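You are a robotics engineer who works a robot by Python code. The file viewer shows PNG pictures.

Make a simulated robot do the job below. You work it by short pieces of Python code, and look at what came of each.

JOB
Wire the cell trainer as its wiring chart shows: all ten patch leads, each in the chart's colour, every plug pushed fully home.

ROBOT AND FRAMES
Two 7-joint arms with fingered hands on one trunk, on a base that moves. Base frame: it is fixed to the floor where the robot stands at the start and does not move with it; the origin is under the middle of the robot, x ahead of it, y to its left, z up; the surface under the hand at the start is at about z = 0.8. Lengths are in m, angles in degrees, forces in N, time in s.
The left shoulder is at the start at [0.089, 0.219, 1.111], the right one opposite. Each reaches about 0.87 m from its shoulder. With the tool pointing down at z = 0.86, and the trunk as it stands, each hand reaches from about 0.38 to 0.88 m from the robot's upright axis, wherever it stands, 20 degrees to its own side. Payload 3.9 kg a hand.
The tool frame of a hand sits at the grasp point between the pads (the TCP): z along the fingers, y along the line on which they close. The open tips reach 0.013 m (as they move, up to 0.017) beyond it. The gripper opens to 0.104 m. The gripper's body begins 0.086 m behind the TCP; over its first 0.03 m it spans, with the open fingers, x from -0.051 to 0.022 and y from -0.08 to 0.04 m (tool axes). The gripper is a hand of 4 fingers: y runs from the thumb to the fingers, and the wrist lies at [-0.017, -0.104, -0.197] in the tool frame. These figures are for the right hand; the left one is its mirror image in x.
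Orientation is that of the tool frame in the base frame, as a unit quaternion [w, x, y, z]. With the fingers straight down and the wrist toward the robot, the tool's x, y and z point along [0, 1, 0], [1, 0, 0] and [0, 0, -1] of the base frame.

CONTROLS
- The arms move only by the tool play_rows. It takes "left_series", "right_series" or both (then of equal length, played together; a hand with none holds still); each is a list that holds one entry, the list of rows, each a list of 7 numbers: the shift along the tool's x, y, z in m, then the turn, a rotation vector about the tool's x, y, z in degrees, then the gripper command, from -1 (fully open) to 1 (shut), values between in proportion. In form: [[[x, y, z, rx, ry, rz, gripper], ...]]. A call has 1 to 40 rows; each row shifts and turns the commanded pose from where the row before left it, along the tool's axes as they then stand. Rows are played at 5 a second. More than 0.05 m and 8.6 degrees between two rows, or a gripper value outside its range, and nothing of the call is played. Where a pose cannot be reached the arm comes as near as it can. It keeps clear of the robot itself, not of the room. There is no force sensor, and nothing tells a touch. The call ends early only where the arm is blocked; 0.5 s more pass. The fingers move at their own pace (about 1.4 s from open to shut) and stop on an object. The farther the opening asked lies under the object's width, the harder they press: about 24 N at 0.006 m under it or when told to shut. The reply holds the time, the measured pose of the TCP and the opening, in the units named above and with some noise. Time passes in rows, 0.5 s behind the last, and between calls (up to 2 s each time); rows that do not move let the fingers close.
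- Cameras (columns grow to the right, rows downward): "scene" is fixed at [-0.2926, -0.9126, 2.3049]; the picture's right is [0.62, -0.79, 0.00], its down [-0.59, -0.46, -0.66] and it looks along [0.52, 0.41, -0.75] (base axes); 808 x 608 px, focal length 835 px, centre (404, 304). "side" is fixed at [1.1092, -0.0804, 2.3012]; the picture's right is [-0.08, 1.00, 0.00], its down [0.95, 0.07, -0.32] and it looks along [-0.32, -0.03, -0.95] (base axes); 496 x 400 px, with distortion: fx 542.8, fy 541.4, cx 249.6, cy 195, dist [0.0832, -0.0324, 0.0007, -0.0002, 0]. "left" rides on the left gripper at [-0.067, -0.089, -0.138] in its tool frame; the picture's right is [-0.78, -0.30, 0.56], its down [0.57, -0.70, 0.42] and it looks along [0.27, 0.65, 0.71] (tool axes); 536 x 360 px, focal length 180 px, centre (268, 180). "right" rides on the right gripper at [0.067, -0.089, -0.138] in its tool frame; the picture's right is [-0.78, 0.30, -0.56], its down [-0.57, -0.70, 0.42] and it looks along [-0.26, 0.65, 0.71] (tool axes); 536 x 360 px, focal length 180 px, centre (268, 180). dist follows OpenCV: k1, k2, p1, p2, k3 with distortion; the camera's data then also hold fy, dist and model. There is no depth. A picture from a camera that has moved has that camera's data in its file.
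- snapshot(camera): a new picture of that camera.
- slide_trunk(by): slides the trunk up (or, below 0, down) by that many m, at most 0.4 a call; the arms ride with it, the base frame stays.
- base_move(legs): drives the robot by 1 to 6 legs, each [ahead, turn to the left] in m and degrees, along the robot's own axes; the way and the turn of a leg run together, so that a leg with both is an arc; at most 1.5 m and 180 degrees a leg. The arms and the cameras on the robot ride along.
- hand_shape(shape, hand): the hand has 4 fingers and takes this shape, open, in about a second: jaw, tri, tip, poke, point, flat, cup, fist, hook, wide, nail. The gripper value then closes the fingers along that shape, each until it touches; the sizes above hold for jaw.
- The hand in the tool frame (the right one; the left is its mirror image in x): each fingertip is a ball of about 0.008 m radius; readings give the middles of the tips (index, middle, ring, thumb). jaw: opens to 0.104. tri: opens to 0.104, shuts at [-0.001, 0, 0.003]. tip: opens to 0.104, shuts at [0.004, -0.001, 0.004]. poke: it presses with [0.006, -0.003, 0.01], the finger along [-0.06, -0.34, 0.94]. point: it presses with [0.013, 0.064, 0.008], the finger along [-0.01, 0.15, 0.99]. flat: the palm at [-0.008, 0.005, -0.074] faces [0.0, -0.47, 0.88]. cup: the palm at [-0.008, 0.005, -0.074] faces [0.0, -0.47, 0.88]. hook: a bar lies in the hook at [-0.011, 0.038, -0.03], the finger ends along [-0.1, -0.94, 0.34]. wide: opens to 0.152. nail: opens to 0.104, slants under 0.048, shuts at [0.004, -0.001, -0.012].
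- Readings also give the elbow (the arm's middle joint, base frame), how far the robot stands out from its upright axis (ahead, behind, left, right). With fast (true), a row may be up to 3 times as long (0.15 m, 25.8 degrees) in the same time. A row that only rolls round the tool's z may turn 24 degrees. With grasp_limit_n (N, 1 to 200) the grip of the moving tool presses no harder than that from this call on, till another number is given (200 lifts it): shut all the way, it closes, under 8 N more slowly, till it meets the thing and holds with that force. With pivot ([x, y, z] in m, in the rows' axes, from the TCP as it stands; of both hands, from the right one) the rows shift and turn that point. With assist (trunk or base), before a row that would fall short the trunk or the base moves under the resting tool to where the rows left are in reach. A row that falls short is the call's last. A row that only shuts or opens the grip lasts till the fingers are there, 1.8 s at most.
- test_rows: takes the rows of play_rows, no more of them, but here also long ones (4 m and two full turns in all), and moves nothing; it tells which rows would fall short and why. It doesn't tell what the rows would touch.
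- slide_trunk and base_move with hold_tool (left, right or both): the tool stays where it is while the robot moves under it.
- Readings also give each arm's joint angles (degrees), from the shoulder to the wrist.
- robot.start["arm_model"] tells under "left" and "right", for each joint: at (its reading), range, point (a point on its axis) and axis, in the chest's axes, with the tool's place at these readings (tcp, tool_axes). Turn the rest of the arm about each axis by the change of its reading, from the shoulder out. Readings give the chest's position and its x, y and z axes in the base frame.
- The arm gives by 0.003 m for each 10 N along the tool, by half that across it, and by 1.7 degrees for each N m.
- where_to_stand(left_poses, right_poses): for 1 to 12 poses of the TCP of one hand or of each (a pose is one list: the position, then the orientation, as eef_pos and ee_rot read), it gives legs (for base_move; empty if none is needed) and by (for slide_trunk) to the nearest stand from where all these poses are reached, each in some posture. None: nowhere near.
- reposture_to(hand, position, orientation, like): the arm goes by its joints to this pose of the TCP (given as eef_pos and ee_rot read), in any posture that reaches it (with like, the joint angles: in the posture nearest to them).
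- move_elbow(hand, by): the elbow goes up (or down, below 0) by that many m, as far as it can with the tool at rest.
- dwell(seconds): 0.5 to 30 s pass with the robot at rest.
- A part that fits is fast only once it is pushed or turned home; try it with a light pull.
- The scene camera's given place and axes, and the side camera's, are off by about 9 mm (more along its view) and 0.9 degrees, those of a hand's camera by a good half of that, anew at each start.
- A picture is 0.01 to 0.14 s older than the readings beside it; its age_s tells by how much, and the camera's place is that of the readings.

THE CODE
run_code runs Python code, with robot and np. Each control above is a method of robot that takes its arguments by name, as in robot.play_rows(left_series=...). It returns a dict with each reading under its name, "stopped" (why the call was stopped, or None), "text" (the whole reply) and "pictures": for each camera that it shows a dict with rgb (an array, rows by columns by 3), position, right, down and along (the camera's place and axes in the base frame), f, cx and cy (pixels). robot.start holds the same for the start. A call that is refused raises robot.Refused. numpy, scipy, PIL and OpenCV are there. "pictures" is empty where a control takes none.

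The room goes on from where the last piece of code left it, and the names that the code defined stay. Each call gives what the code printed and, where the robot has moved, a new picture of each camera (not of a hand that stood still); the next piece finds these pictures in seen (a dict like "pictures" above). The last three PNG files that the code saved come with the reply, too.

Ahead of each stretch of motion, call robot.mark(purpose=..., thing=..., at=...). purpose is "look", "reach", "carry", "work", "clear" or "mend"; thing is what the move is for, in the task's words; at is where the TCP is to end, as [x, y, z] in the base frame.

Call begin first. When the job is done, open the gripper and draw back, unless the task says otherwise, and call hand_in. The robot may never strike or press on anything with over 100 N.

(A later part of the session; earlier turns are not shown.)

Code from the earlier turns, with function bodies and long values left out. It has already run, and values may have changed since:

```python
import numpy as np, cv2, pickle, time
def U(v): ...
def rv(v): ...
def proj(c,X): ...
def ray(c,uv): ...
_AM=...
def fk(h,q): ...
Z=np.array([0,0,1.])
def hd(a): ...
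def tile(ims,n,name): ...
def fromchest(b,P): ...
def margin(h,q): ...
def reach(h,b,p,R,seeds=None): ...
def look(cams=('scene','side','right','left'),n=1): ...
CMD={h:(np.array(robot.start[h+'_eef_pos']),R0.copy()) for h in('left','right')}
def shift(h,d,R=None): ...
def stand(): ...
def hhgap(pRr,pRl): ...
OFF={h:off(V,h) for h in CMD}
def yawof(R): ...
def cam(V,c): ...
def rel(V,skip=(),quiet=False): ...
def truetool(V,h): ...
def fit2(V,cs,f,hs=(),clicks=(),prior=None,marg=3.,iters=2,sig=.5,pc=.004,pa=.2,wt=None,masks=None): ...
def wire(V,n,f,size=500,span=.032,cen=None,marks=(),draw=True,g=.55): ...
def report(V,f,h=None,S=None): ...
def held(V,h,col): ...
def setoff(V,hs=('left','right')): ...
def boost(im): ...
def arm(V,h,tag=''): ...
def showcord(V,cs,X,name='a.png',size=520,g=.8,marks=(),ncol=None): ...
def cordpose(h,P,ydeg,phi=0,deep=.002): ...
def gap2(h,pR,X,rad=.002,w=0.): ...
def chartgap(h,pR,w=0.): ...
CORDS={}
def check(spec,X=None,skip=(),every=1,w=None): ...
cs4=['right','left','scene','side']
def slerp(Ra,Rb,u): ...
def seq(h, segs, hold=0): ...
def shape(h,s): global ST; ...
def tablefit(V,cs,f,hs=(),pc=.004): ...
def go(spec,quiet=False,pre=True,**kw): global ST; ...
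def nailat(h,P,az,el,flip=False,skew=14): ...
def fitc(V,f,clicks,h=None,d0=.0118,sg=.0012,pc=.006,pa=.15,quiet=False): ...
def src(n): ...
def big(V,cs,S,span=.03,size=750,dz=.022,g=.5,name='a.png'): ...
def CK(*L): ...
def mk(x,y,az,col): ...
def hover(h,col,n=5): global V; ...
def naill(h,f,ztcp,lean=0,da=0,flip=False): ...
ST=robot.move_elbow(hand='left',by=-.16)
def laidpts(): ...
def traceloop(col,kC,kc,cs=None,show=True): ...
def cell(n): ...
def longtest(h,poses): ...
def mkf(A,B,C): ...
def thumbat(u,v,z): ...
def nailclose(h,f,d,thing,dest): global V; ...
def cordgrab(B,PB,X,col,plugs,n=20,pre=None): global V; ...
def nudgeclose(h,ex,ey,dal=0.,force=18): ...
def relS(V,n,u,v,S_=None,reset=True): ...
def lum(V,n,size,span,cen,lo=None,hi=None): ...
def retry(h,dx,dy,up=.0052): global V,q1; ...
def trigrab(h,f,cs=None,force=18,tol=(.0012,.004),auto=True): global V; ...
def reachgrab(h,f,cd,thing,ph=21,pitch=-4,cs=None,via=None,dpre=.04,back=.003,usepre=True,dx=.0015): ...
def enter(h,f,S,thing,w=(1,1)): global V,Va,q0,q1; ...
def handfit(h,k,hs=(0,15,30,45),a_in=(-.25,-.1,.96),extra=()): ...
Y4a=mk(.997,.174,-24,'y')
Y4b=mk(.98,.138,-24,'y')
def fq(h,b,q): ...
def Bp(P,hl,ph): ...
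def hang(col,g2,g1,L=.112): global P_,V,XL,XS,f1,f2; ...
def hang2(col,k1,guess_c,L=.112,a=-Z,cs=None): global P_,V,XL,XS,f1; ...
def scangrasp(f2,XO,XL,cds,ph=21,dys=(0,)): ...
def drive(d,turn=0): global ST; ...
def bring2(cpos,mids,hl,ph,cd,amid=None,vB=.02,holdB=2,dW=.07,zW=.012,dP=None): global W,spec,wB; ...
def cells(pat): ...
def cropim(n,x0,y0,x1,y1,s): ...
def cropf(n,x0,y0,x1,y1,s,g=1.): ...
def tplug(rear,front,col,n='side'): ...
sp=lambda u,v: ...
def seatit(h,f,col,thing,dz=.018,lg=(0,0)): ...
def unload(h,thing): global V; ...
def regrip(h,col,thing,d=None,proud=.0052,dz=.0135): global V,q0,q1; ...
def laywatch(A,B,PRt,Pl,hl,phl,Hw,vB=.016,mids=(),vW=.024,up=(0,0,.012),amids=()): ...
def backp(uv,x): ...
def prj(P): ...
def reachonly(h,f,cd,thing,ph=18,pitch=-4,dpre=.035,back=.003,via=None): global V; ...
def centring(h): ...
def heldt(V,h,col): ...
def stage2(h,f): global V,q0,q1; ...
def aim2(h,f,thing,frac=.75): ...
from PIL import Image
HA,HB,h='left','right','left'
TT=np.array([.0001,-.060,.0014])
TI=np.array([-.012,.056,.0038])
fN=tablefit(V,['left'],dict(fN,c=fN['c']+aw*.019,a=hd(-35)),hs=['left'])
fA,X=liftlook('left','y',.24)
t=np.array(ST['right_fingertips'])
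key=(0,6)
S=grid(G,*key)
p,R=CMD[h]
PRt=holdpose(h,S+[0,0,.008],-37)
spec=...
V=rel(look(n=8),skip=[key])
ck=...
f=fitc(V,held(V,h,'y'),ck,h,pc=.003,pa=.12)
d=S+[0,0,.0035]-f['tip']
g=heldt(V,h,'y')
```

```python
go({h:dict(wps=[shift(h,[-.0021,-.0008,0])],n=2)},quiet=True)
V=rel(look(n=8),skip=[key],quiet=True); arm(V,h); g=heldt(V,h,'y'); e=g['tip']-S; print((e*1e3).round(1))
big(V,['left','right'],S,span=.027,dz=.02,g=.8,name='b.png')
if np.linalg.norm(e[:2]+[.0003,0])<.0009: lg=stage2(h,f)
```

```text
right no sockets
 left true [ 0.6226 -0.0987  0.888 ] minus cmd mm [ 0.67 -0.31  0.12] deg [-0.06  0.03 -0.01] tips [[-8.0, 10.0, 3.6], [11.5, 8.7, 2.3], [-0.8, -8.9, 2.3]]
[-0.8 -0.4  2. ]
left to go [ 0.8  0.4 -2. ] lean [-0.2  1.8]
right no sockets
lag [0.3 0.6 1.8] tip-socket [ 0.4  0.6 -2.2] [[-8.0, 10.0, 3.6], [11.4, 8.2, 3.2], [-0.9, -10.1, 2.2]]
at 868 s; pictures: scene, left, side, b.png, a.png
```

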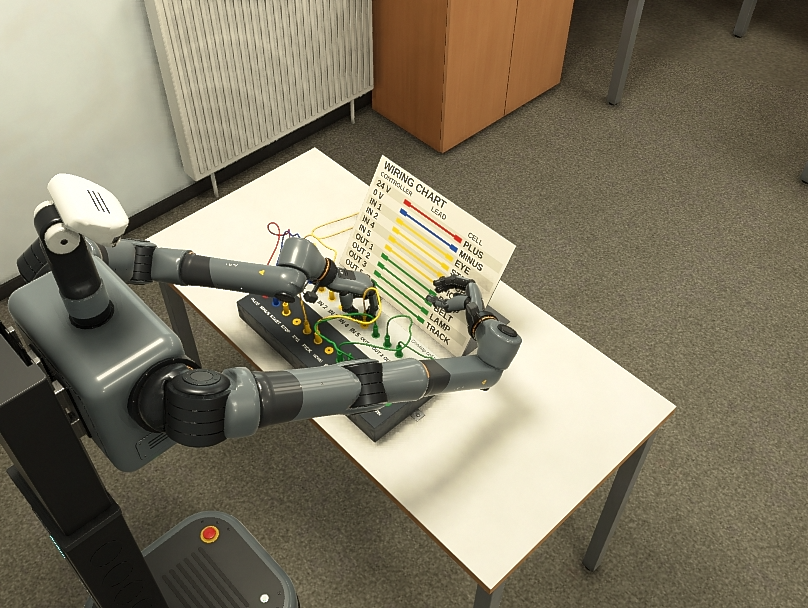

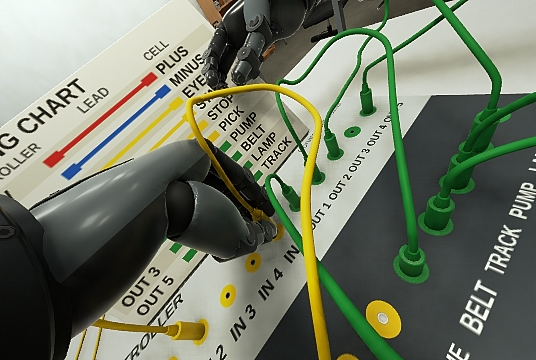

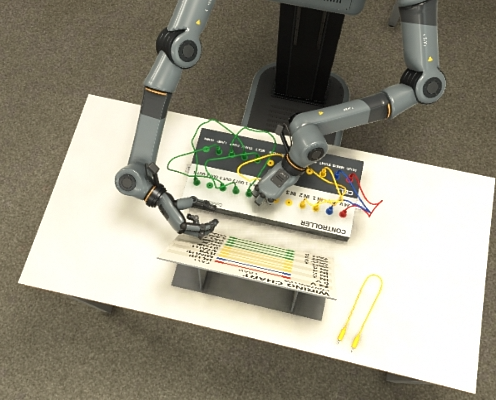

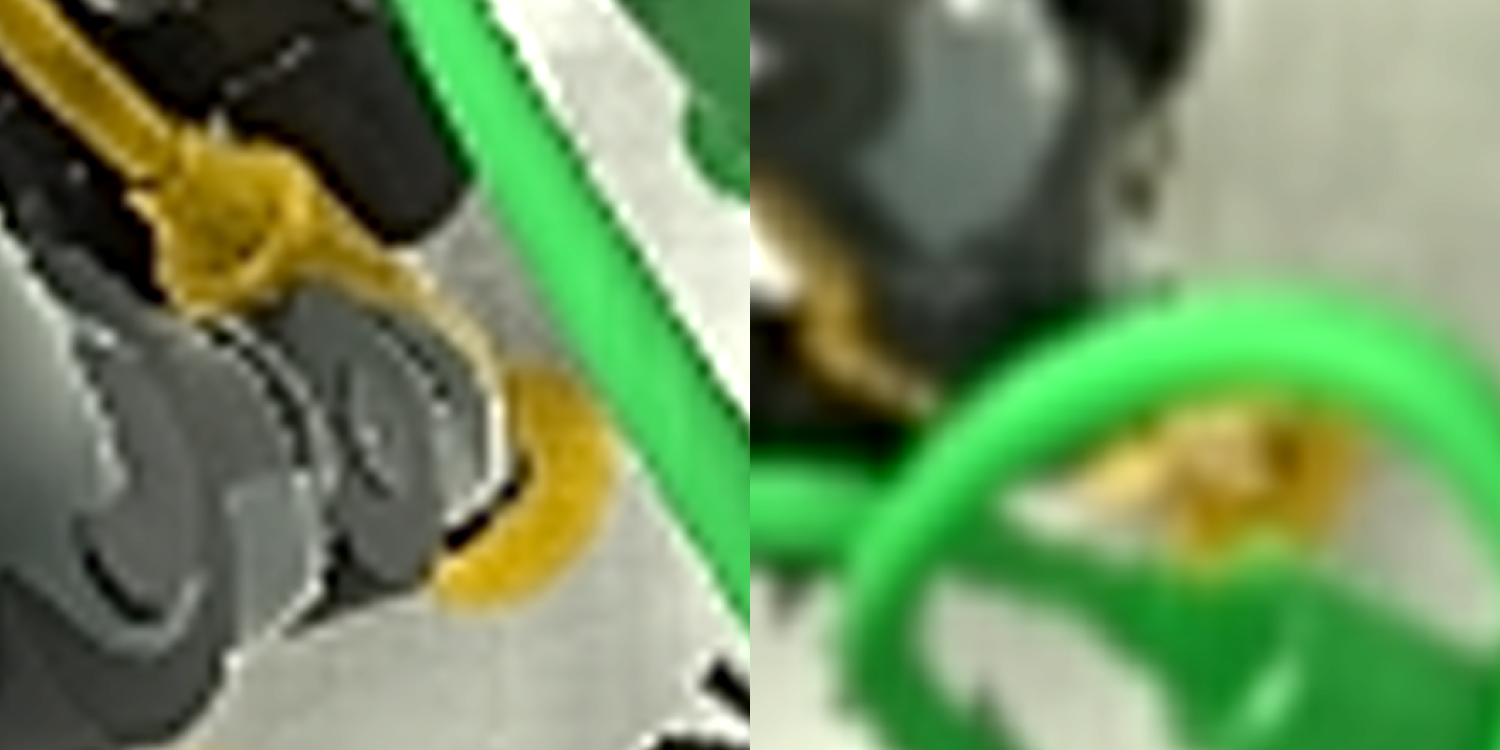

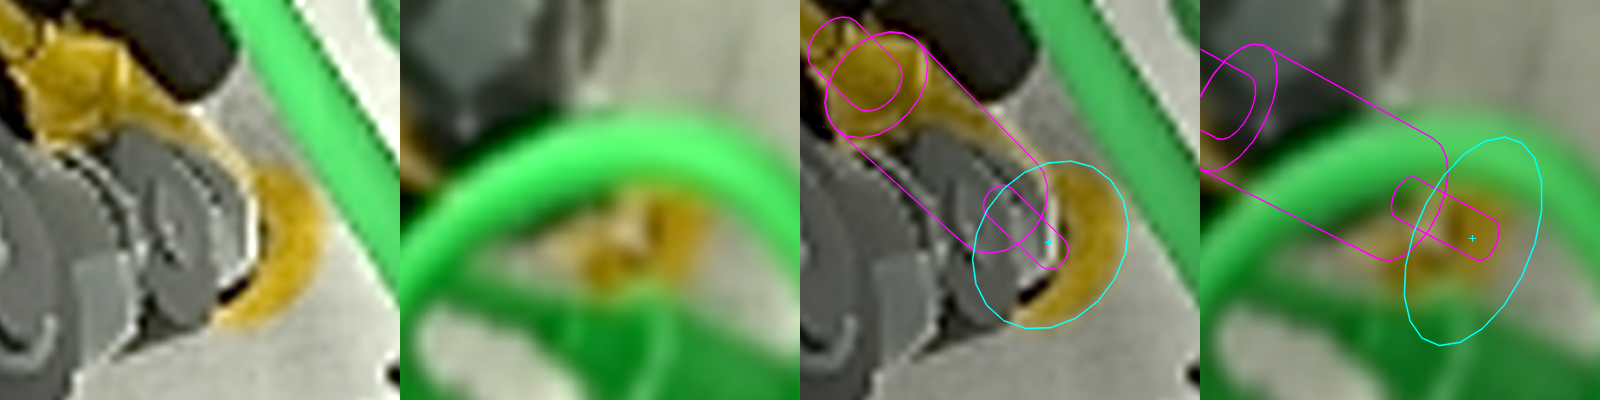

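```python
ok=seatit(h,f,'y','yellow plug in IN 5',dz=.0185,lg=lg); print(ok)
```

```text
right no sockets
pressed: moved [ -0.1  -0.2 -10.8] tcp z 0.873 true-cmd [1.2 0.1 9.6] tips [[-8.0, 10.2, 3.1], [11.4, 8.2, 3.2], [0.2, -9.0, 1.6]]
stop - expected mm 0.5
right no sockets
pull: rose [-0.4  0.1  0.6] true-cmd-off [-0.5  0.1 -2.2]
right no sockets
True
at 871 s; pictures: scene, left, side, a.png
```

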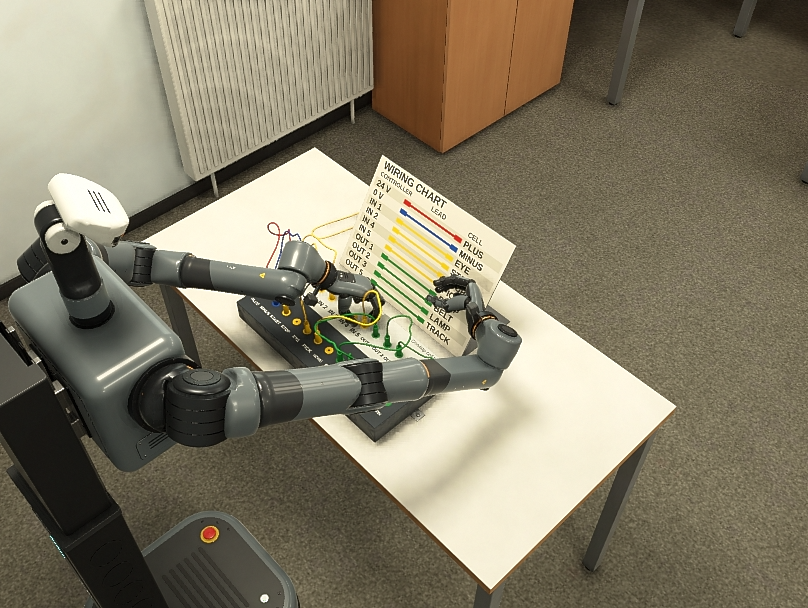

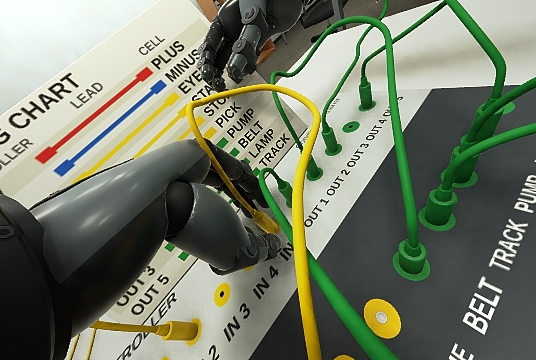

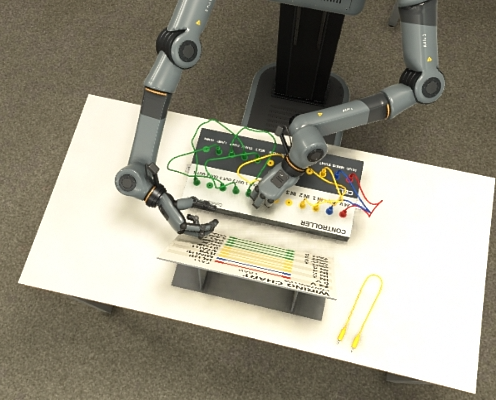

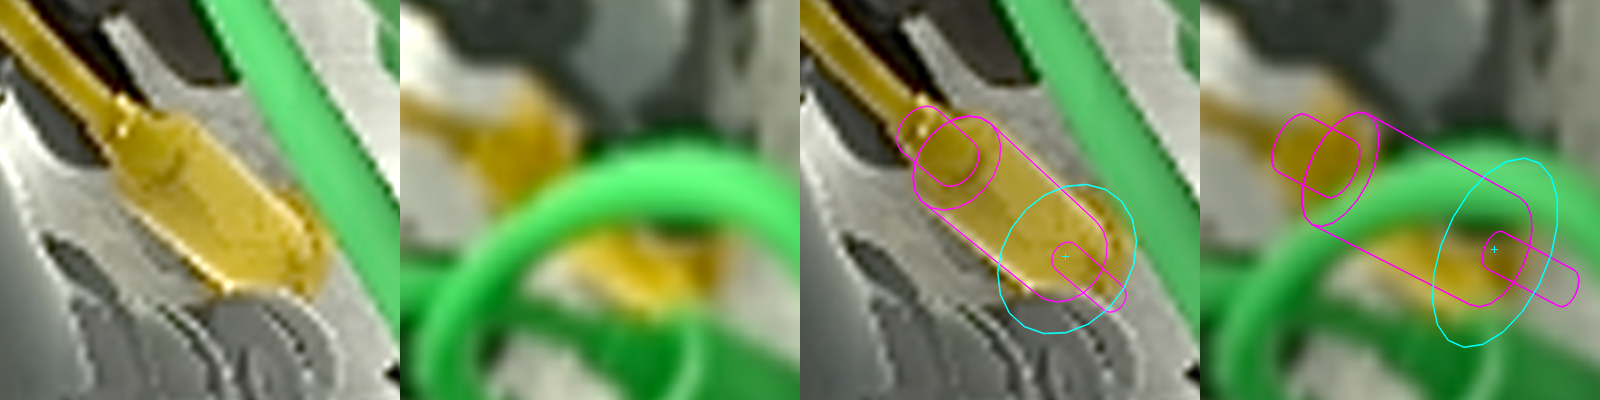

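```python
V=rel(look(n=6),quiet=True); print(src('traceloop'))
old={k:v.copy() for k,v in CORDS.items()}
A_=[traceloop('y',6,5,cs=['left','right','scene','side'],show=False)]
print(list(CORDS)); print(CORDS['6-5'][::3].round(3).tolist())
showcord(V,cs4,A_[0],size=450,ncol=4)
b0=stand(); print(b0)
for d in(.18,.21,.24):
  for zc in(1.235,1.17):
    fw=hd(b0[2])*d; b1=(b0[0]+fw[0],b0[1]+fw[1],b0[2],zc); s='d %.2f z %.2f'%(d,zc)
    for ln in(8,14,20):
        s+=' | ln %d '%ln+str([fq('left',b1,naill('left',Y4a,.797,ln,da,True)) for da in(12,20,30,40)])
    print(s)
```

```text
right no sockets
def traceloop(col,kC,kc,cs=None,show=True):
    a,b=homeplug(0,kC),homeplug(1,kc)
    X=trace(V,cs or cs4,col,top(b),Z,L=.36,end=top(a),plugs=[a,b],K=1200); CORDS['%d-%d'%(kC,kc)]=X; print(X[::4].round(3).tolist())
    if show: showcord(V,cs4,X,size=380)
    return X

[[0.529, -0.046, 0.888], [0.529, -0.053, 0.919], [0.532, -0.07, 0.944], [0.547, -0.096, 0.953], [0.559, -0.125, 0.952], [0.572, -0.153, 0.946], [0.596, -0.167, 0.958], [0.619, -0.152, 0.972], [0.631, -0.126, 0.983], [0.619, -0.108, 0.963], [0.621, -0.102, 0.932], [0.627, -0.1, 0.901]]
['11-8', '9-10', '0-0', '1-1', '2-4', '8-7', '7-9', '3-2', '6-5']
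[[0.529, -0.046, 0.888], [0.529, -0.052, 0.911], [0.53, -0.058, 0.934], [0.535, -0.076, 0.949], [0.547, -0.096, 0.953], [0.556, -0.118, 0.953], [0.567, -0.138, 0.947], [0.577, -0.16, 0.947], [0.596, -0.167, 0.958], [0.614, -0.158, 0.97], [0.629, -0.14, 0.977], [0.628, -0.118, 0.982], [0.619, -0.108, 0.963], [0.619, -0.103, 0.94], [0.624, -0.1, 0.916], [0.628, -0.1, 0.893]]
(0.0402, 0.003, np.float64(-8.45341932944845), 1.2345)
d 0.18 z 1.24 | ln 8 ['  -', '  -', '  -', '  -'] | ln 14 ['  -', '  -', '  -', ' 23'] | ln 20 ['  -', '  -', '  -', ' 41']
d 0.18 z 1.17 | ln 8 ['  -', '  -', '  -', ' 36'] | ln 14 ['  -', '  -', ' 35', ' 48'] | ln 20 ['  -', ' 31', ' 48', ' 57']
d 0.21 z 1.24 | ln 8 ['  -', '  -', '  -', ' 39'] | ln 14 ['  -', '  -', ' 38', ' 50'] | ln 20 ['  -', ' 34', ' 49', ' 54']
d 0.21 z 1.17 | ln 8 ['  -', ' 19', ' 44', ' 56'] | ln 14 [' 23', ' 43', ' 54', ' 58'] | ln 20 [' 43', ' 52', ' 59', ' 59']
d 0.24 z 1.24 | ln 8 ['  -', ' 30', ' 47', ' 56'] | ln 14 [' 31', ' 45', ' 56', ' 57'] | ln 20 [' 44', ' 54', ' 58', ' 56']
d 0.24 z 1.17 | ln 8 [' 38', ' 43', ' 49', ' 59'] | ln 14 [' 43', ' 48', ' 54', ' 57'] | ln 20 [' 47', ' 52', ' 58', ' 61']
at 871 s; pictures: a.png
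```

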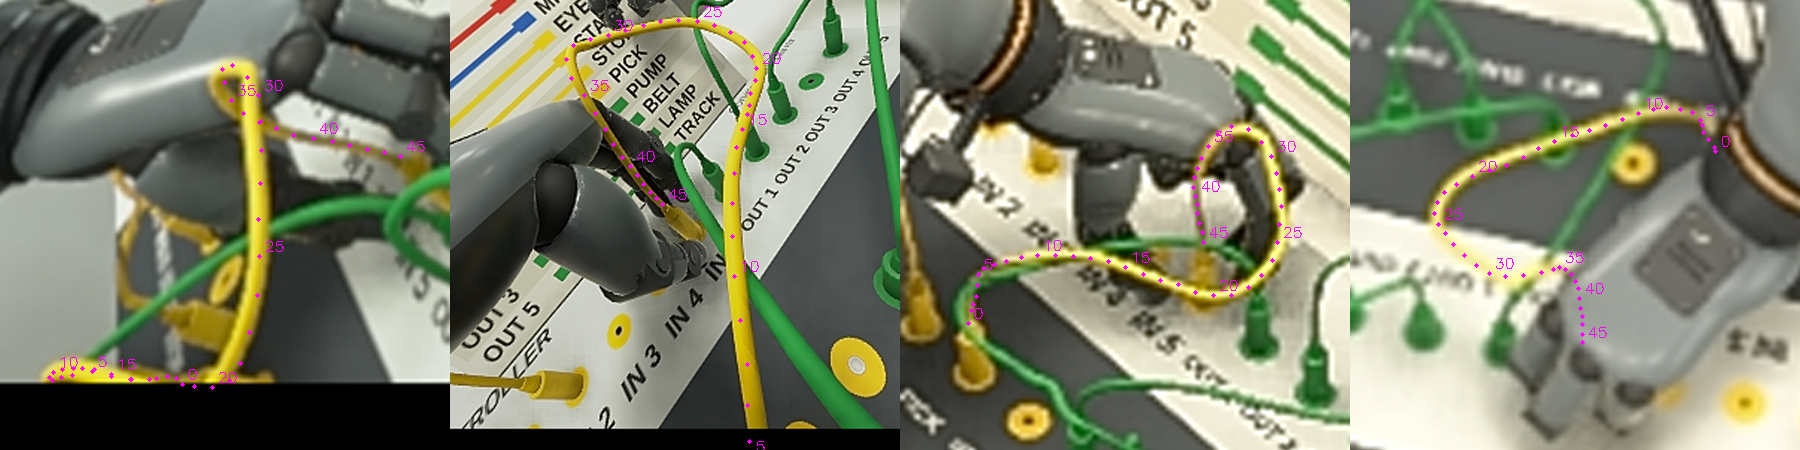

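```python
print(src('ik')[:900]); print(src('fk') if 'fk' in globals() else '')
D_=.23; fw=hd(b0[2])*D_; b1=(b0[0]+fw[0],b0[1]+fw[1],b0[2],b0[3])
Y4n=mk(1.008,.199,-10,'y'); LN,DA=15,13
PN=naill('left',Y4n,.797,LN,DA,True); R0=PN[1]; print(yawof(R0),fq('left',b1,PN),chartgap('left',PN,.03),(R0@TT).round(4),(R0@TI).round(4))
gapP=np.r_[((Y4a['c']+Y4b['c'])/2)[:2],.8092]; Pg=(gapP-R0@TI,R0); print(Pg[0],fq('left',b1,Pg),chartgap('left',Pg,.104))
for P,az,el in(([.99,.21,.90],10,22),([.96,.215,1.05],25,30),([.925,.225,1.19],45,36),([.835,.30,1.25],70,40),([.835,.30,1.25],90,40),([.835,.30,1.25],70,55),([.835,.30,1.25],50,55)):
    q=nailat('left',P,az,el,True); q_=(q[0]-fw,q[1]); rear=np.array(P)-fw-hd(az)*.04-Z*.115
    print(P,az,el,round(yawof(q[1])),fq('left',b1,q),chartgap('left',q,.01),hhgap(cordpose('right',rear,12,86,deep=.004),q_))
for P,hl,ph in(([.50,-.15,1.2],10,78),([.52,-.22,1.2],10,78),([.48,-.10,1.22],10,78)):
    r=reach('right',b1,*Bp(np.array(P)+fw,hl,ph)); print(P,None if r is None else (np.round(r[0]).tolist(),r[1].round(3).tolist()))
```

```text
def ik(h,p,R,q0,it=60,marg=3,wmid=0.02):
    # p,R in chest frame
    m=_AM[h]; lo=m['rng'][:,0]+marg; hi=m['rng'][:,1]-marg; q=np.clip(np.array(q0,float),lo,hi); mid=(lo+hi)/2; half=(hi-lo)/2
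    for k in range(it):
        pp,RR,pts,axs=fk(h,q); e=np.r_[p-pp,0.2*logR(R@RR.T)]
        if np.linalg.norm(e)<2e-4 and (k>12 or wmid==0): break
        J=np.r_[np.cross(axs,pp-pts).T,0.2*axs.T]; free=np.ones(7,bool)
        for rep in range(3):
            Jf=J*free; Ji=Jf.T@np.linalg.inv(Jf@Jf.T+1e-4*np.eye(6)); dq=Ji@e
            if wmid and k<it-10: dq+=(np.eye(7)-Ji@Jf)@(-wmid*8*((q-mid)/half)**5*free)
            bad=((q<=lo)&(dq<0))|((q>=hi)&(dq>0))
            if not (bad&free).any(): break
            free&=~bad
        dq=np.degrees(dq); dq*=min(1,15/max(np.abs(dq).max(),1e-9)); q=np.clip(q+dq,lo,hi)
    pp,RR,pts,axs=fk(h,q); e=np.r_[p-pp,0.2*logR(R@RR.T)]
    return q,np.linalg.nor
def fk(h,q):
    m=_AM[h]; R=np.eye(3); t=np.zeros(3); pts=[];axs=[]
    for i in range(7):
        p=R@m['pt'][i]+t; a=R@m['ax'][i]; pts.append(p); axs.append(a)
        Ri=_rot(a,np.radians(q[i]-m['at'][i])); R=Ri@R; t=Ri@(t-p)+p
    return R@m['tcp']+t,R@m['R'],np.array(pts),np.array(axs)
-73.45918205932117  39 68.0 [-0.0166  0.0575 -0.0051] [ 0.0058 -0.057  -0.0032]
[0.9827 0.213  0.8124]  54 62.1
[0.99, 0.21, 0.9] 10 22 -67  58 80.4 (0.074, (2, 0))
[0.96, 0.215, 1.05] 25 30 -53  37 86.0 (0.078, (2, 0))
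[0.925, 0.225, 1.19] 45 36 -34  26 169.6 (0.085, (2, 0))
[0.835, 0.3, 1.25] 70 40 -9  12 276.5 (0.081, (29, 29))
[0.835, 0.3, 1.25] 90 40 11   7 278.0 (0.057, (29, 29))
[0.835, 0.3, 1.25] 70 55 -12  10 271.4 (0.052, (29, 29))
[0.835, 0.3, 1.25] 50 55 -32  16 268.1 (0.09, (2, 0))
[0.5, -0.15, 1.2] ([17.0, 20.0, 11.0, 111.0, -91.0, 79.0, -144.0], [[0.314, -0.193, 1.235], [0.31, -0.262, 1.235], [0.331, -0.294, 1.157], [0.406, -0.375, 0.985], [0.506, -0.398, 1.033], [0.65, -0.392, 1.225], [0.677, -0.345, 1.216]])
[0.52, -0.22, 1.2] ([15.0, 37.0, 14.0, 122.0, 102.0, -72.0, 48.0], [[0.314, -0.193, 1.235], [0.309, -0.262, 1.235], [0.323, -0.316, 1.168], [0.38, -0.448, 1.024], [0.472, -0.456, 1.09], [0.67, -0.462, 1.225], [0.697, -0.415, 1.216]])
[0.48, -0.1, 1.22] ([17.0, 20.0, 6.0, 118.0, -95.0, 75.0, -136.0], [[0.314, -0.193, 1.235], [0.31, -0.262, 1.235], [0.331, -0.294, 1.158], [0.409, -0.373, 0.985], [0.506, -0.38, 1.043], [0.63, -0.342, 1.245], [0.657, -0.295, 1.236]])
at 871 s; pictures: none, as the robot has not moved
```

```python
for P in([.60,.30,1.24],[.65,.28,1.24]):
  for el in(25,45,65):
    s='%s el %d'%(P,el)
    for az in(0,20,40,60,80):
        q=nailat('left',P,az,el,True); rear=np.array(P)-hd(az)*.045*np.cos(np.radians(el))-Z*.115; r=reach('left',b0,*q)
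        s+=' | %d m%s g%d'%(az,'-' if r is None else round(margin('left',r[0])),hhgap(cordpose('right',rear,12,86,deep=.004),q)[0]*1e3)
    print(s)
r=reach('left',b0,*nailat('left',[.60,.30,1.24],60,45,True)); print(r[0].round(),_AM['left']['rng'].round().tolist())
r=reach('left',b1,*PN); print(r[0].round(),r[1].round(3).tolist()); print(ST['left_joint angles'])
```

```text
[0.6, 0.3, 1.24] el 25 | 0 m42 g74 | 20 m38 g76 | 40 m17 g81 | 60 m14 g86 | 80 m14 g89
[0.6, 0.3, 1.24] el 45 | 0 m41 g76 | 20 m31 g78 | 40 m11 g82 | 60 m7 g86 | 80 m7 g50
[0.6, 0.3, 1.24] el 65 | 0 m31 g80 | 20 m20 g81 | 40 m10 g84 | 60 m8 g60 | 80 m17 g6
[0.65, 0.28, 1.24] el 25 | 0 m42 g74 | 20 m39 g76 | 40 m24 g81 | 60 m22 g86 | 80 m14 g89
[0.65, 0.28, 1.24] el 45 | 0 m48 g76 | 20 m38 g78 | 40 m14 g82 | 60 m15 g86 | 80 m7 g50
[0.65, 0.28, 1.24] el 65 | 0 m38 g80 | 20 m27 g81 | 40 m15 g84 | 60 m19 g60 | 80 m22 g6
[  28.   45.    2.  134.   12. -108.   -8.] [[-66.0, 170.0], [-23.0, 147.0], [-147.0, 147.0], [2.0, 144.0], [-164.0, 164.0], [-115.0, 115.0], [-172.0, 172.0]]
[ 44.  33. -17.  41.  78. -59. -86.] [[0.359, 0.111, 1.235], [0.383, 0.176, 1.24], [0.447, 0.207, 1.189], [0.614, 0.263, 1.086], [0.721, 0.273, 1.051], [0.95, 0.301, 0.986], [0.971, 0.27, 0.946]]
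[33.7, 30.6, -51.6, 99.4, 27.2, -53.3, 37.4]
at 871 s; pictures: none, as the robot has not moved
```

```python
R1=rv(Y4a['a']*(1.6))@R0; print((R1@TT).round(4),(R1@TI).round(4))
Wn=(gapP-R1@TI+[0,0,.045]-fw,R1); print(Wn[0])
pl_,Rl=CMD['left']; pr,Rr=CMD['right']; Wr_=Bp([.50,-.17,1.20],10,78)
TL=seq('left',[dict(wps=[(pl_+[.008,.011,.026],Rl,.012),(pl_+[.02,.034,.085],Rl),(np.array([.675,.01,1.045]),slerp(Rl,R1,.2)),(np.array([.725,.14,1.035]),slerp(Rl,R1,.55)),(np.array([.752,.23,.945]),slerp(Rl,R1,.9)),Wn],v=.036,w=7.5,ramp=2)])
TR=seq('right',[dict(wps=[(pr+[-.012,0,.07],slerp(Rr,Wr_[1],.1)),(np.array([.615,-.21,1.15]),slerp(Rr,Wr_[1],.6)),Wr_],v=.028,w=7.5,ramp=3)],hold=2)
spec={'right':dict(T=TR),'left':dict(T=TL)}
check(spec,every=1,skip=[(0,6)])
print('drive',[(chartgap('left',(Wn[0]+fw*u,R1),.03),gap2('left',(Wn[0]+fw*u,R1),laidpts(),.003,.03)[0]) for u in np.linspace(0,1,6)],chartgap('right',(Wr_[0]+fw,Wr_[1])))
```

```text
[-0.0165  0.0576 -0.0038] [ 0.0059 -0.0569 -0.0046]
[0.7551 0.2467 0.8588]
 0 hh  108 | r [ 0.722 -0.224  0.964] floor 97.1 chart 27 plugs 102.8 laid (47.9, (2, 266)) | l [ 0.623 -0.098  0.877] floor 10.2 chart 116 plugs 9.9 laid (-3.2, (40, 410))
 1 hh  108 | r [ 0.722 -0.224  0.964] floor 97.1 chart 27 plugs 102.8 laid (47.9, (2, 266)) | l [ 0.625 -0.096  0.882] floor 15.5 chart 117 plugs 13.1 laid (-0.1, (40, 409))
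 2 hh  109 | r [ 0.722 -0.224  0.969] floor 101.5 chart 30 plugs 106.3 laid (48.3, (2, 266)) | l [ 0.629 -0.09   0.896] floor 29.3 chart 121 plugs 21.6 laid (5.7, (40, 407))
 3 hh  112 | r [ 0.72  -0.224  0.984] floor 114.4 chart 39 plugs 117.1 laid (51.0, (2, 266)) | l [ 0.634 -0.081  0.919] floor 52.5 chart 129 plugs 41.6 laid (12.3, (9, 415))
 4 hh  120 | r [ 0.716 -0.224  1.009] floor 135.4 chart 54 plugs 135.1 laid (60.7, (2, 266)) | l [ 0.641 -0.066  0.957] floor 90.4 chart 143 plugs 80.0 laid (30.2, (9, 411))
 5 hh  133 | r [ 0.709 -0.224  1.036] floor 159.2 chart 74 plugs 155.9 laid (76.9, (1, 266)) | l [ 0.65  -0.048  0.99 ] floor 123.7 chart 155 plugs 97.6 laid (50.3, (9, 407))
 6 hh  148 | r [ 0.698 -0.223  1.062] floor 181.3 chart 97 plugs 175.4 laid (93.4, (0, 267)) | l [ 0.66  -0.024  1.024] floor 157.0 chart 166 plugs 121.6 laid (54.7, (0, 361))
 7 hh  168 | r [ 0.681 -0.221  1.088] floor 202.3 chart 124 plugs 190.0 laid (109.8, (44, 73)) | l [0.672 0.002 1.044] floor 177.0 chart 170 plugs 139.8 laid (57.7, (0, 360))
 8 hh  198 | r [ 0.66  -0.218  1.111] floor 223.4 chart 154 plugs 203.5 laid (122.8, (43, 72)) | l [0.684 0.032 1.045] floor 177.9 chart 164 plugs 141.5 laid (48.2, (0, 354))
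 9 hh  235 | r [ 0.638 -0.214  1.132] floor 243.7 chart 184 plugs 216.7 laid (129.9, (29, 259)) | l [0.698 0.067 1.043] floor 176.1 chart 155 plugs 141.3 laid (37.4, (0, 352))
10 hh  275 | r [ 0.615 -0.21   1.15 ] floor 260.7 chart 212 plugs 228.0 laid (138.5, (29, 259)) | l [0.712 0.104 1.04 ] floor 173.1 chart 147 plugs 140.4 laid (49.6, (0, 351))
11 hh  313 | r [ 0.593 -0.205  1.164] floor 274.8 chart 239 plugs 239.0 laid (146.9, (31, 259)) | l [0.724 0.138 1.035] floor 169.2 chart 140 plugs 142.9 laid (67.7, (0, 175))
12 hh  349 | r [ 0.568 -0.197  1.177] floor 287.6 chart 268 plugs 250.9 laid (156.9, (31, 259)) | l [0.734 0.168 1.023] floor 159.3 chart 135 plugs 143.1 laid (69.1, (1, 116))
13 hh  388 | r [ 0.542 -0.187  1.189] floor 298.5 chart 297 plugs 263.6 laid (168.8, (31, 258)) | l [0.743 0.197 0.997] floor 136.4 chart 131 plugs 132.3 laid (64.4, (2, 117))
14 hh  425 | r [ 0.519 -0.178  1.196] floor 305.8 chart 322 plugs 271.9 laid (180.2, (31, 258)) | l [0.75  0.221 0.964] floor 113.9 chart 128 plugs 124.4 laid (68.0, (9, 128))
15 hh  452 | r [ 0.505 -0.172  1.2  ] floor 309.3 chart 337 plugs 273.3 laid (187.7, (32, 258)) | l [0.753 0.234 0.933] floor 95.4 chart 123 plugs 116.6 laid (62.9, (12, 128))
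16 hh  476 | r [ 0.5   -0.17   1.201] floor 310.3 chart 342 plugs 273.8 laid (190.0, (32, 258)) | l [0.754 0.243 0.898] floor 78.8 chart 116 plugs 106.2 laid (55.5, (16, 128))
17 hh  488 | r [ 0.5   -0.17   1.201] floor 310.3 chart 342 plugs 273.8 laid (190.0, (32, 258)) | l [0.755 0.246 0.869] floor 58.2 chart 110 plugs 101.4 laid (49.1, (40, 127))
18 hh  491 | r [ 0.5   -0.17   1.201] floor 310.3 chart 342 plugs 273.8 laid (190.0, (32, 258)) | l [0.755 0.247 0.859] floor 48.1 chart 107 plugs 100.3 laid (47.4, (40, 127))
19 rows: every row is in reach
drive [(106.0, 46.4), (85.1, 74.6), (76.7, 86.6), (76.5, 113.1), (76.4, 146.6), (76.3, 181.2)] 150.1
at 871 s; pictures: scene, side
```

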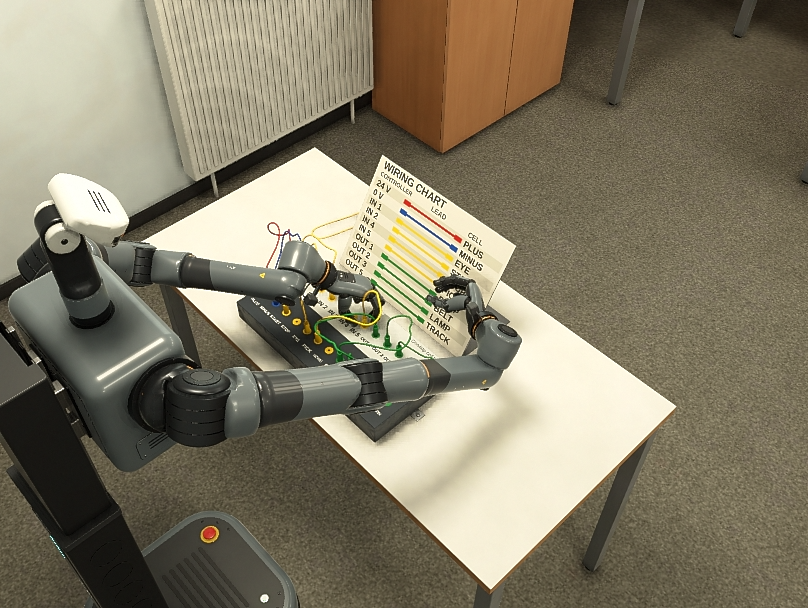

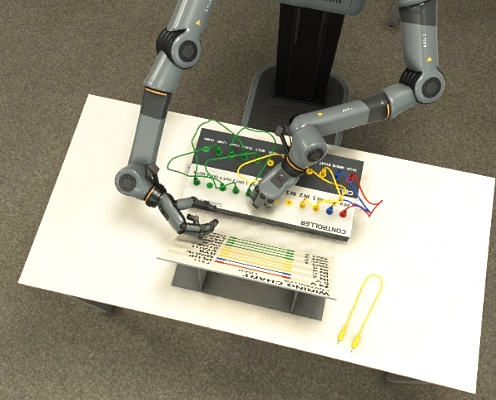

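```python
robot.mark(purpose='reach',thing='yellow patch lead (IN 4 to STOP), first plug',at=[float(x) for x in PN[0]])
go(spec); print(ST['left_elbow'],ST['right_elbow'],ST['stands out'],ST['chest position'])
def armpts(h_):
    pts=fromchest(stand(),fk(h_,ST[h_+'_joint angles'])[2]); return np.r_[np.linspace(pts[1],pts[3],10),np.linspace(pts[3],pts[5],12)]
for h_ in('left','right'):
    A=armpts(h_); print(h_,A[[9,15,21]].round(3).tolist(),[round(float(np.linalg.norm((A+fw*u)[:,None]-laidpts()[None],axis=2).min()),3) for u in np.linspace(0,1,6)])
V=rel(look(n=6),quiet=True)
A_=[traceloop('y',6,5,cs=['scene','side','right'],show=False),traceloop('g',7,9,cs=['scene','side','right'],show=False)]
showcord(V,['scene','side','right'],np.concatenate(A_),size=600,ncol=3)
```

```text
19 rows, clock 875.6
  right [ 0.4983 -0.1688  1.2029] err [-1.7  1.   1.9] w 0.0248 q [86, 102, -105, 129, 29, 31, 136]
  left [0.7554 0.2463 0.8593] err [ 0.3 -0.4  0.5] w 0.0268 q [34, 51, -27, 72, 86, -56, -68]
[0.3393, 0.3819, 1.1004] [0.1086, -0.5048, 1.327] [0.716, 0.242, 0.497, 0.57] [0.0405, 0.0032, 1.2347]
left [[0.341, 0.384, 1.098], [0.499, 0.366, 1.076], [0.688, 0.344, 1.049]] [0.161, 0.163, 0.165, 0.168, 0.17, 0.173]
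right [[0.113, -0.506, 1.327], [0.254, -0.447, 1.281], [0.423, -0.377, 1.226]] [0.289, 0.272, 0.26, 0.255, 0.257, 0.267]
left no sockets
[[0.529, -0.046, 0.888], [0.531, -0.049, 0.92], [0.533, -0.07, 0.943], [0.546, -0.096, 0.957], [0.562, -0.123, 0.957], [0.576, -0.151, 0.957], [0.6, -0.163, 0.971], [0.622, -0.154, 0.992], [0.637, -0.13, 0.991], [0.629, -0.11, 0.968], [0.622, -0.1, 0.94], [0.626, -0.099, 0.908]]
[[0.506, -0.196, 0.888], [0.502, -0.193, 0.92], [0.488, -0.183, 0.945], [0.475, -0.163, 0.966], [0.48, -0.132, 0.967], [0.481, -0.1, 0.968], [0.498, -0.076, 0.957], [0.526, -0.076, 0.947], [0.554, -0.091, 0.944], [0.582, -0.106, 0.939], [0.607, -0.121, 0.927], [0.621, -0.134, 0.902]]
at 876 s; pictures: scene, right, left, side, a.png
```

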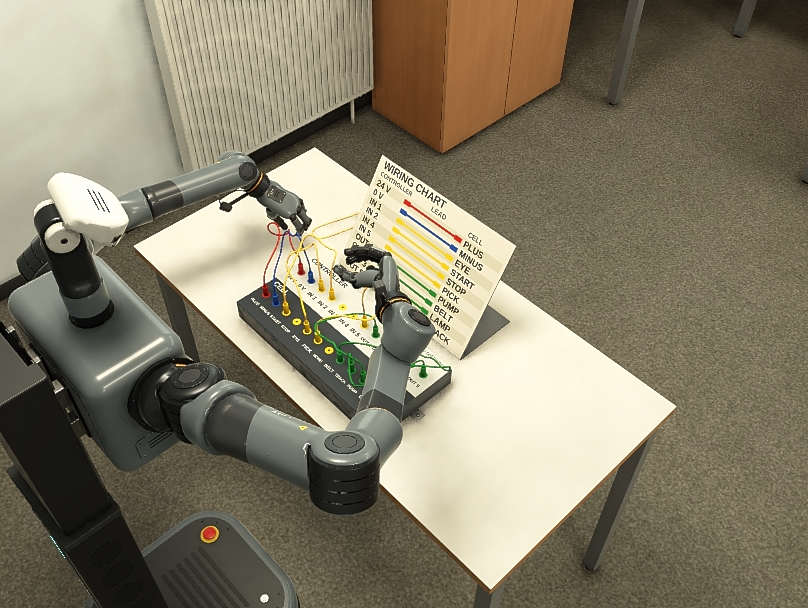

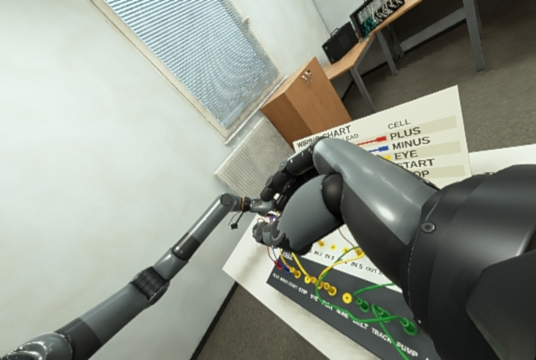

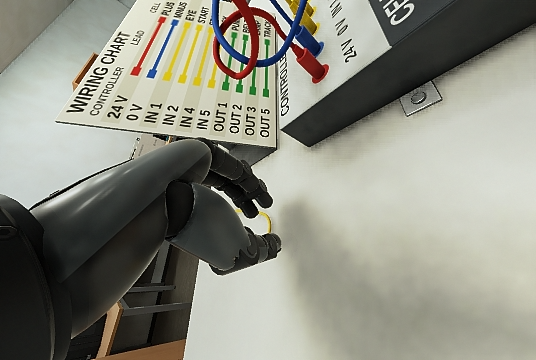

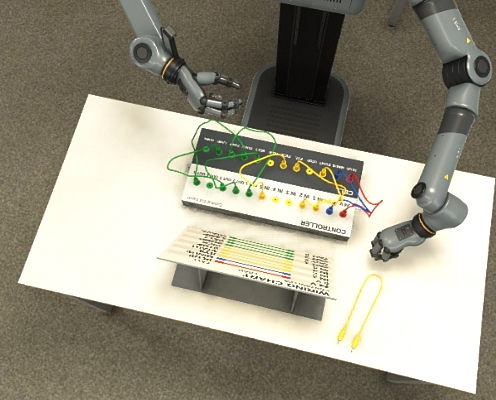

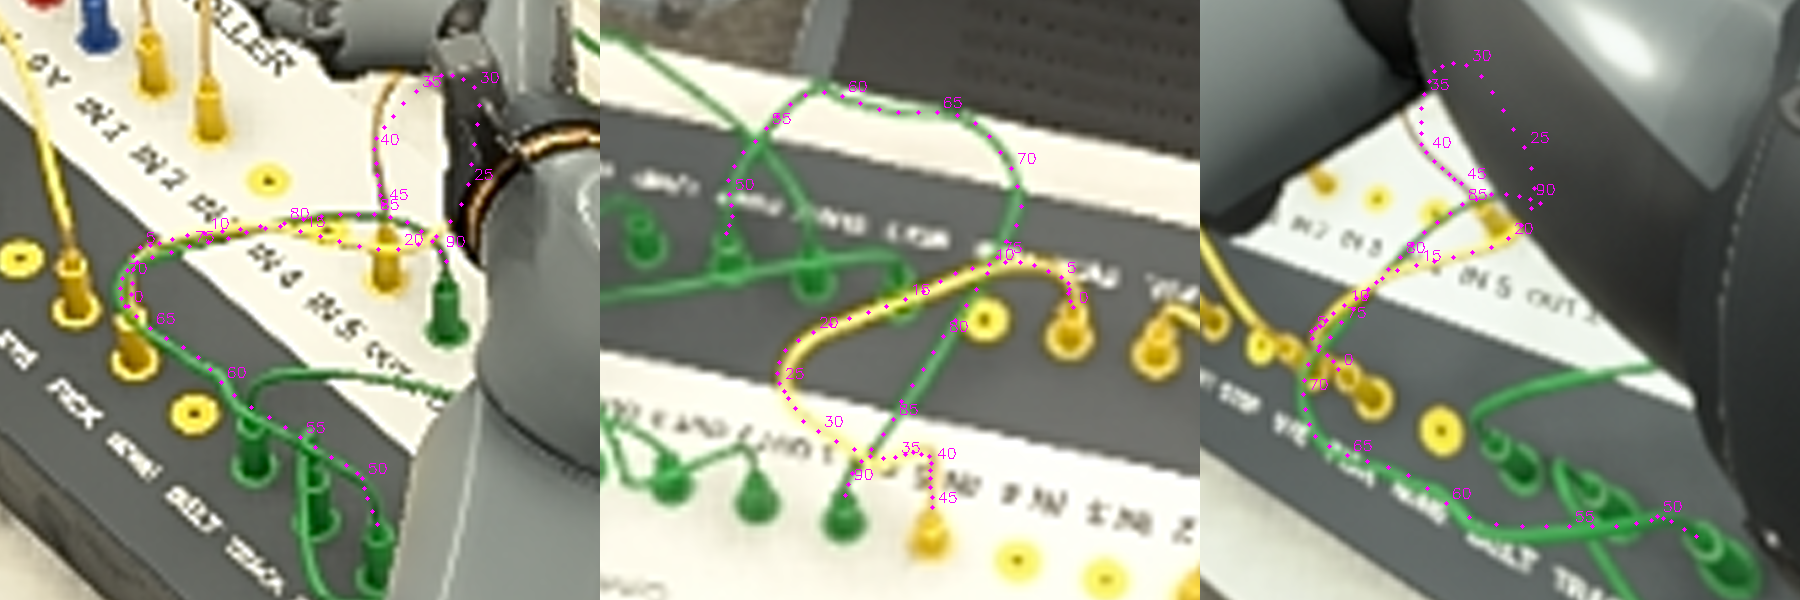

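```python
def onz(n,uv,z):
    c=cam(V,n); d=ray(c,np.array(uv,float)); return c['t']+d*(z-c['t'][2])/d[2]
def tri2(a,b):
    A=np.zeros((3,3));B=np.zeros(3)
    for n,uv in(a,b):
        c=cam(V,n); d=U(ray(c,np.array(uv,float))); M=np.eye(3)-np.outer(d,d); A+=M; B+=M@c['t']
    return np.linalg.solve(A,B)
f_=hd(b0[2]); o_=np.array([b0[0],b0[1],0])
for nm,P in(('table edge',onz('side',(300,138),.798)),('table edge',onz('side',(245,126),.798)),('column foot z.25',onz('side',(303,104),.25)),('column foot z.4',onz('side',(303,104),.4)),('chest low z.9',onz('side',(320,9),.9)),('chest low z1.0',onz('side',(320,9),1.0))):
    print(nm,P.round(3),'ahead',round(float((P-o_)@f_),3))
c=cam(V,'scene'); im=Image.fromarray(V['scene']['rgb'].astype(np.uint8)); from PIL import ImageDraw; dr=ImageDraw.Draw(im)
for ah in(.0,.1,.2):
  for z in(.8,.9,1.0,1.1):
    u=proj(c,o_+f_*ah-np.cross(Z,f_)*.13+Z*z); dr.ellipse([u[0]-1.5,u[1]-1.5,u[0]+1.5,u[1]+1.5],fill=(255,0,255) if ah==.1 else (0,255,255))
im.crop((0,250,300,608)).resize((900,1074),Image.LANCZOS).save('a.png')
```

```text
table edge [0.415 0.002 0.798] ahead 0.371
table edge [ 0.387 -0.167  0.798] ahead 0.368
column foot z.25 [0.005 0.036 0.25 ] ahead -0.039
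column foot z.4 [0.086 0.028 0.4  ] ahead 0.042
chest low z.9 [0.031 0.034 0.9  ] ahead -0.014
chest low z1.0 [0.108 0.026 1.   ] ahead 0.064
at 876 s; pictures: a.png
```

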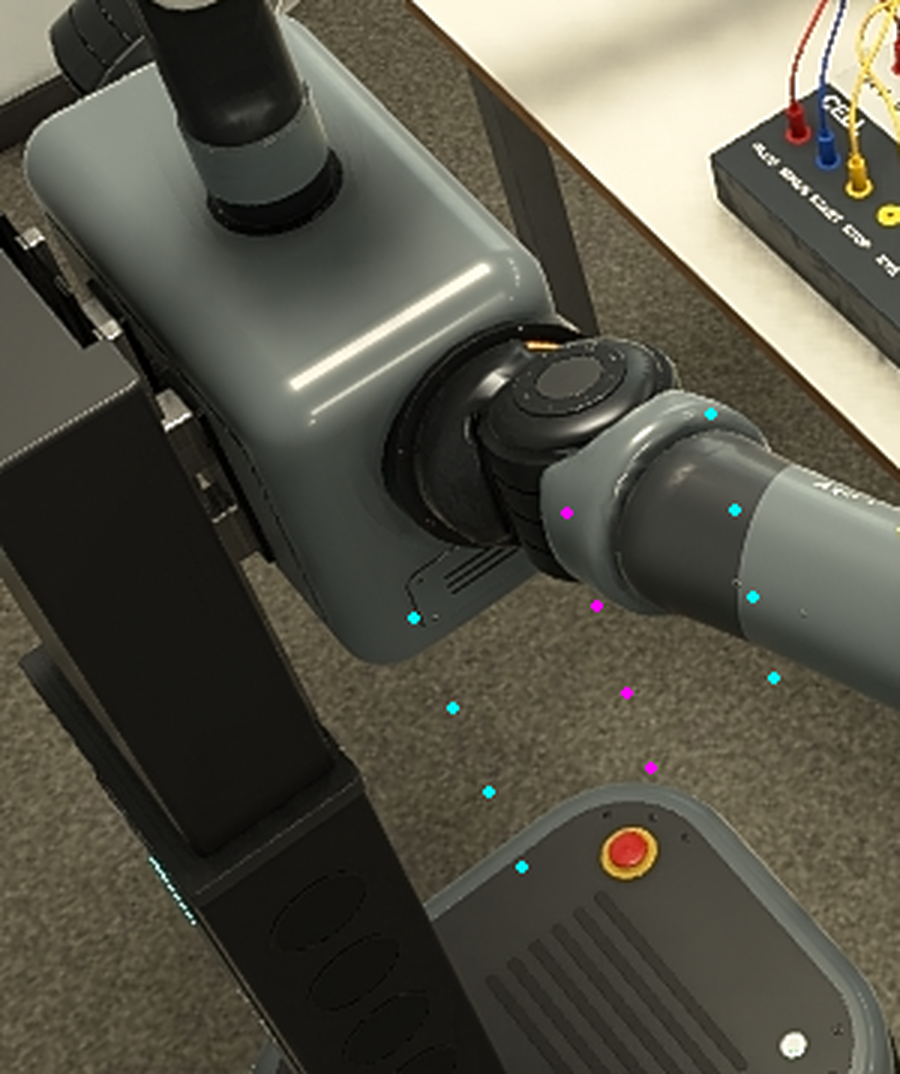

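```python
drive(D_); shape('left','nail')
V=rel(look(n=4),quiet=True); setoff(V)
fA=tablefit(V,['left'],Y4a,hs=['left']); fN=tablefit(V,['left'],Y4b,hs=['left']); print(fA['c'],fA['az'],fA['rms'],fN['c'],fN['az'],fN['rms'])
p,R=truetool(V,'left'); t=np.array(ST['left_fingertips']); print('tips world',(p+t@R.T).round(4),(t*1e3).round(1).tolist(),OFF['left'][0])
tile([boost(wire(V,n,ff,500,.05,cen=gapP+[0,0,.01],g=.9,draw=True)) for n,ff in(('left',fA),('left',fN),('side',fA))],3,'a.png')
```

```text
base None [0.274, -0.0352, -8.7] [0.2742, -0.0313, 1.2356] 877.7
left no sockets
right no sockets
Traceback (most recent call last):
  File "code542", line 3, in <module>
    fA=tablefit(V,['left'],Y4a,hs=['left']); fN=tablefit(V,['left'],Y4b,hs=['left']); print(fA['c'],fA['az'],fA['rms'],fN['c'],fN['az'],fN['rms'])
  File "code135", line 13, in tablefit
    return fit2(V,cs,f,hs=hs,prior=lambda c,a:np.r_[(c[2]-ZT-.0062)/.0008,a[2]/.01],pc=pc,pa=.3,iters=3)
  File "code541", line 2, in onz
    c=cam(V,n); d=ray(c,np.array(uv,float)); return c['t']+d*(z-c['t'][2])/d[2]
TypeError: unhashable type: 'dict'
at 879 s; pictures: scene, right, left, side
```

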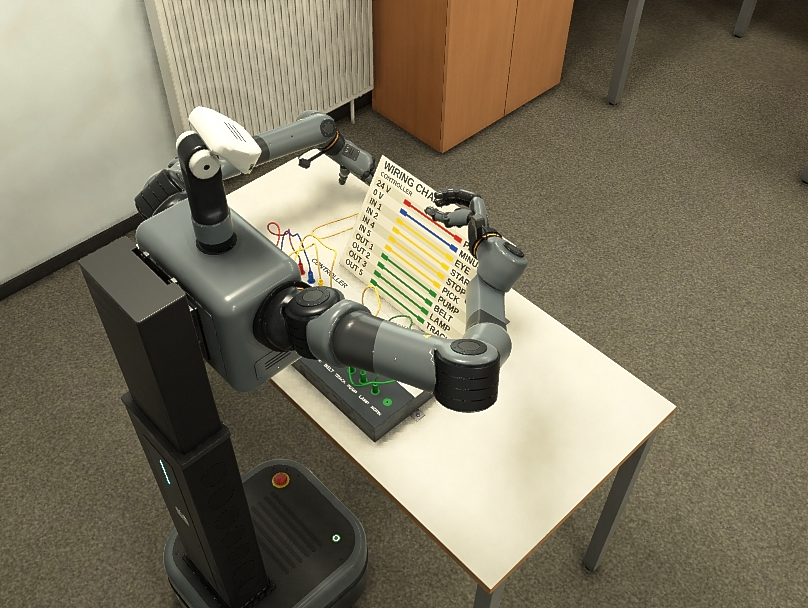

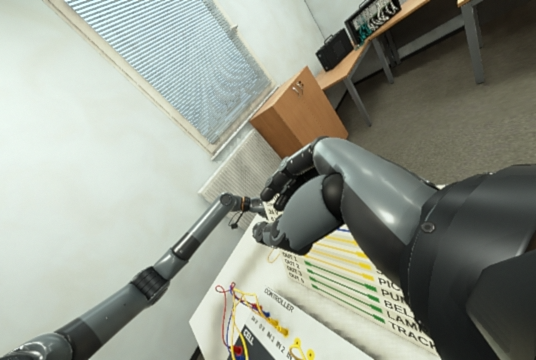

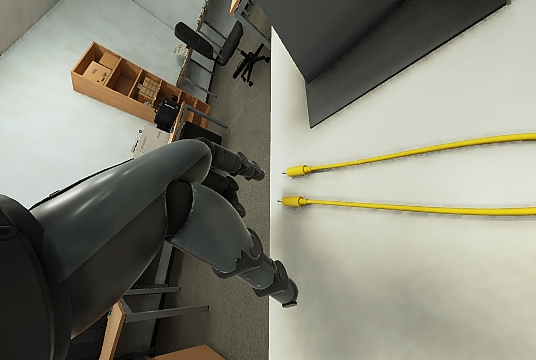

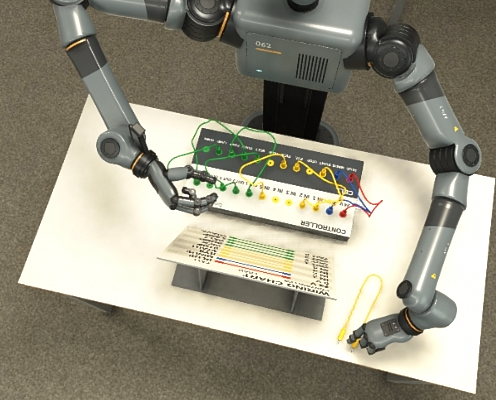

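```python
import re,ast
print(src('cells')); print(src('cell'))
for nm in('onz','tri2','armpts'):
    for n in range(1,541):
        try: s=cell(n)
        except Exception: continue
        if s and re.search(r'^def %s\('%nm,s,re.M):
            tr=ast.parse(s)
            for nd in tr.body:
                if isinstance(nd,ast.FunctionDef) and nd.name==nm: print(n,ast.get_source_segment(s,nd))
```

```text
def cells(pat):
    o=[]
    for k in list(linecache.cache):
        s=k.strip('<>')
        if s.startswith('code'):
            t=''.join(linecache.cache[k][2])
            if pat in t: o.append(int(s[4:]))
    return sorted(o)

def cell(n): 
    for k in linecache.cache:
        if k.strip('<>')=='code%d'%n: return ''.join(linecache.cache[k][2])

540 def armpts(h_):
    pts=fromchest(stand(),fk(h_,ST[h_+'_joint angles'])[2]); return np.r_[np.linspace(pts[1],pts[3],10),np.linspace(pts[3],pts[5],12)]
at 879 s; pictures: none, as the robot has not moved
```

```python
print(cells('onz'),cells('def onz'),cells('tri2'),cells('def tri2'),sorted(cells(''))[:10])
import types,dis
def uses(name):
    o=[]
    def has(co): return name in co.co_names or any(has(k) for k in co.co_consts if isinstance(k,types.CodeType))
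    for k,v in list(globals().items()):
        if isinstance(v,types.FunctionType) and v.__code__.co_filename.strip('<>').startswith('code') and has(v.__code__): o.append((k,v.__code__.co_filename))
    return o
for nm in('onz','tri2','f_','o_','c','im','dr','fit2','armpts','A','A_','u','P'): print(nm,uses(nm))
print(fit2.__code__.co_filename,fit2.__name__, onz.__code__.co_filename)
```

```text
[3, 11, 39, 54, 84, 142, 304, 309, 396, 541, 543, 544] [3, 541, 544] [541, 543, 544] [541, 544] [0, 1, 2, 3, 4, 5, 6, 7, 8, 9]
onz [('tabclick', 'code304'), ('tabtip', 'code309'), ('tplug', 'code396')]
tri2 []
f_ []
o_ []
c []
im []
dr []
fit2 [('seat', 'code127'), ('tablefit', 'code135'), ('trigrab', 'code336'), ('nailpick', 'code205'), ('liftlook', 'code250'), ('hang', 'code346'), ('hang2', 'code346')]
armpts []
A []
A_ []
u []
P []
<string> fit2 code541
at 879 s; pictures: none, as the robot has not moved
```

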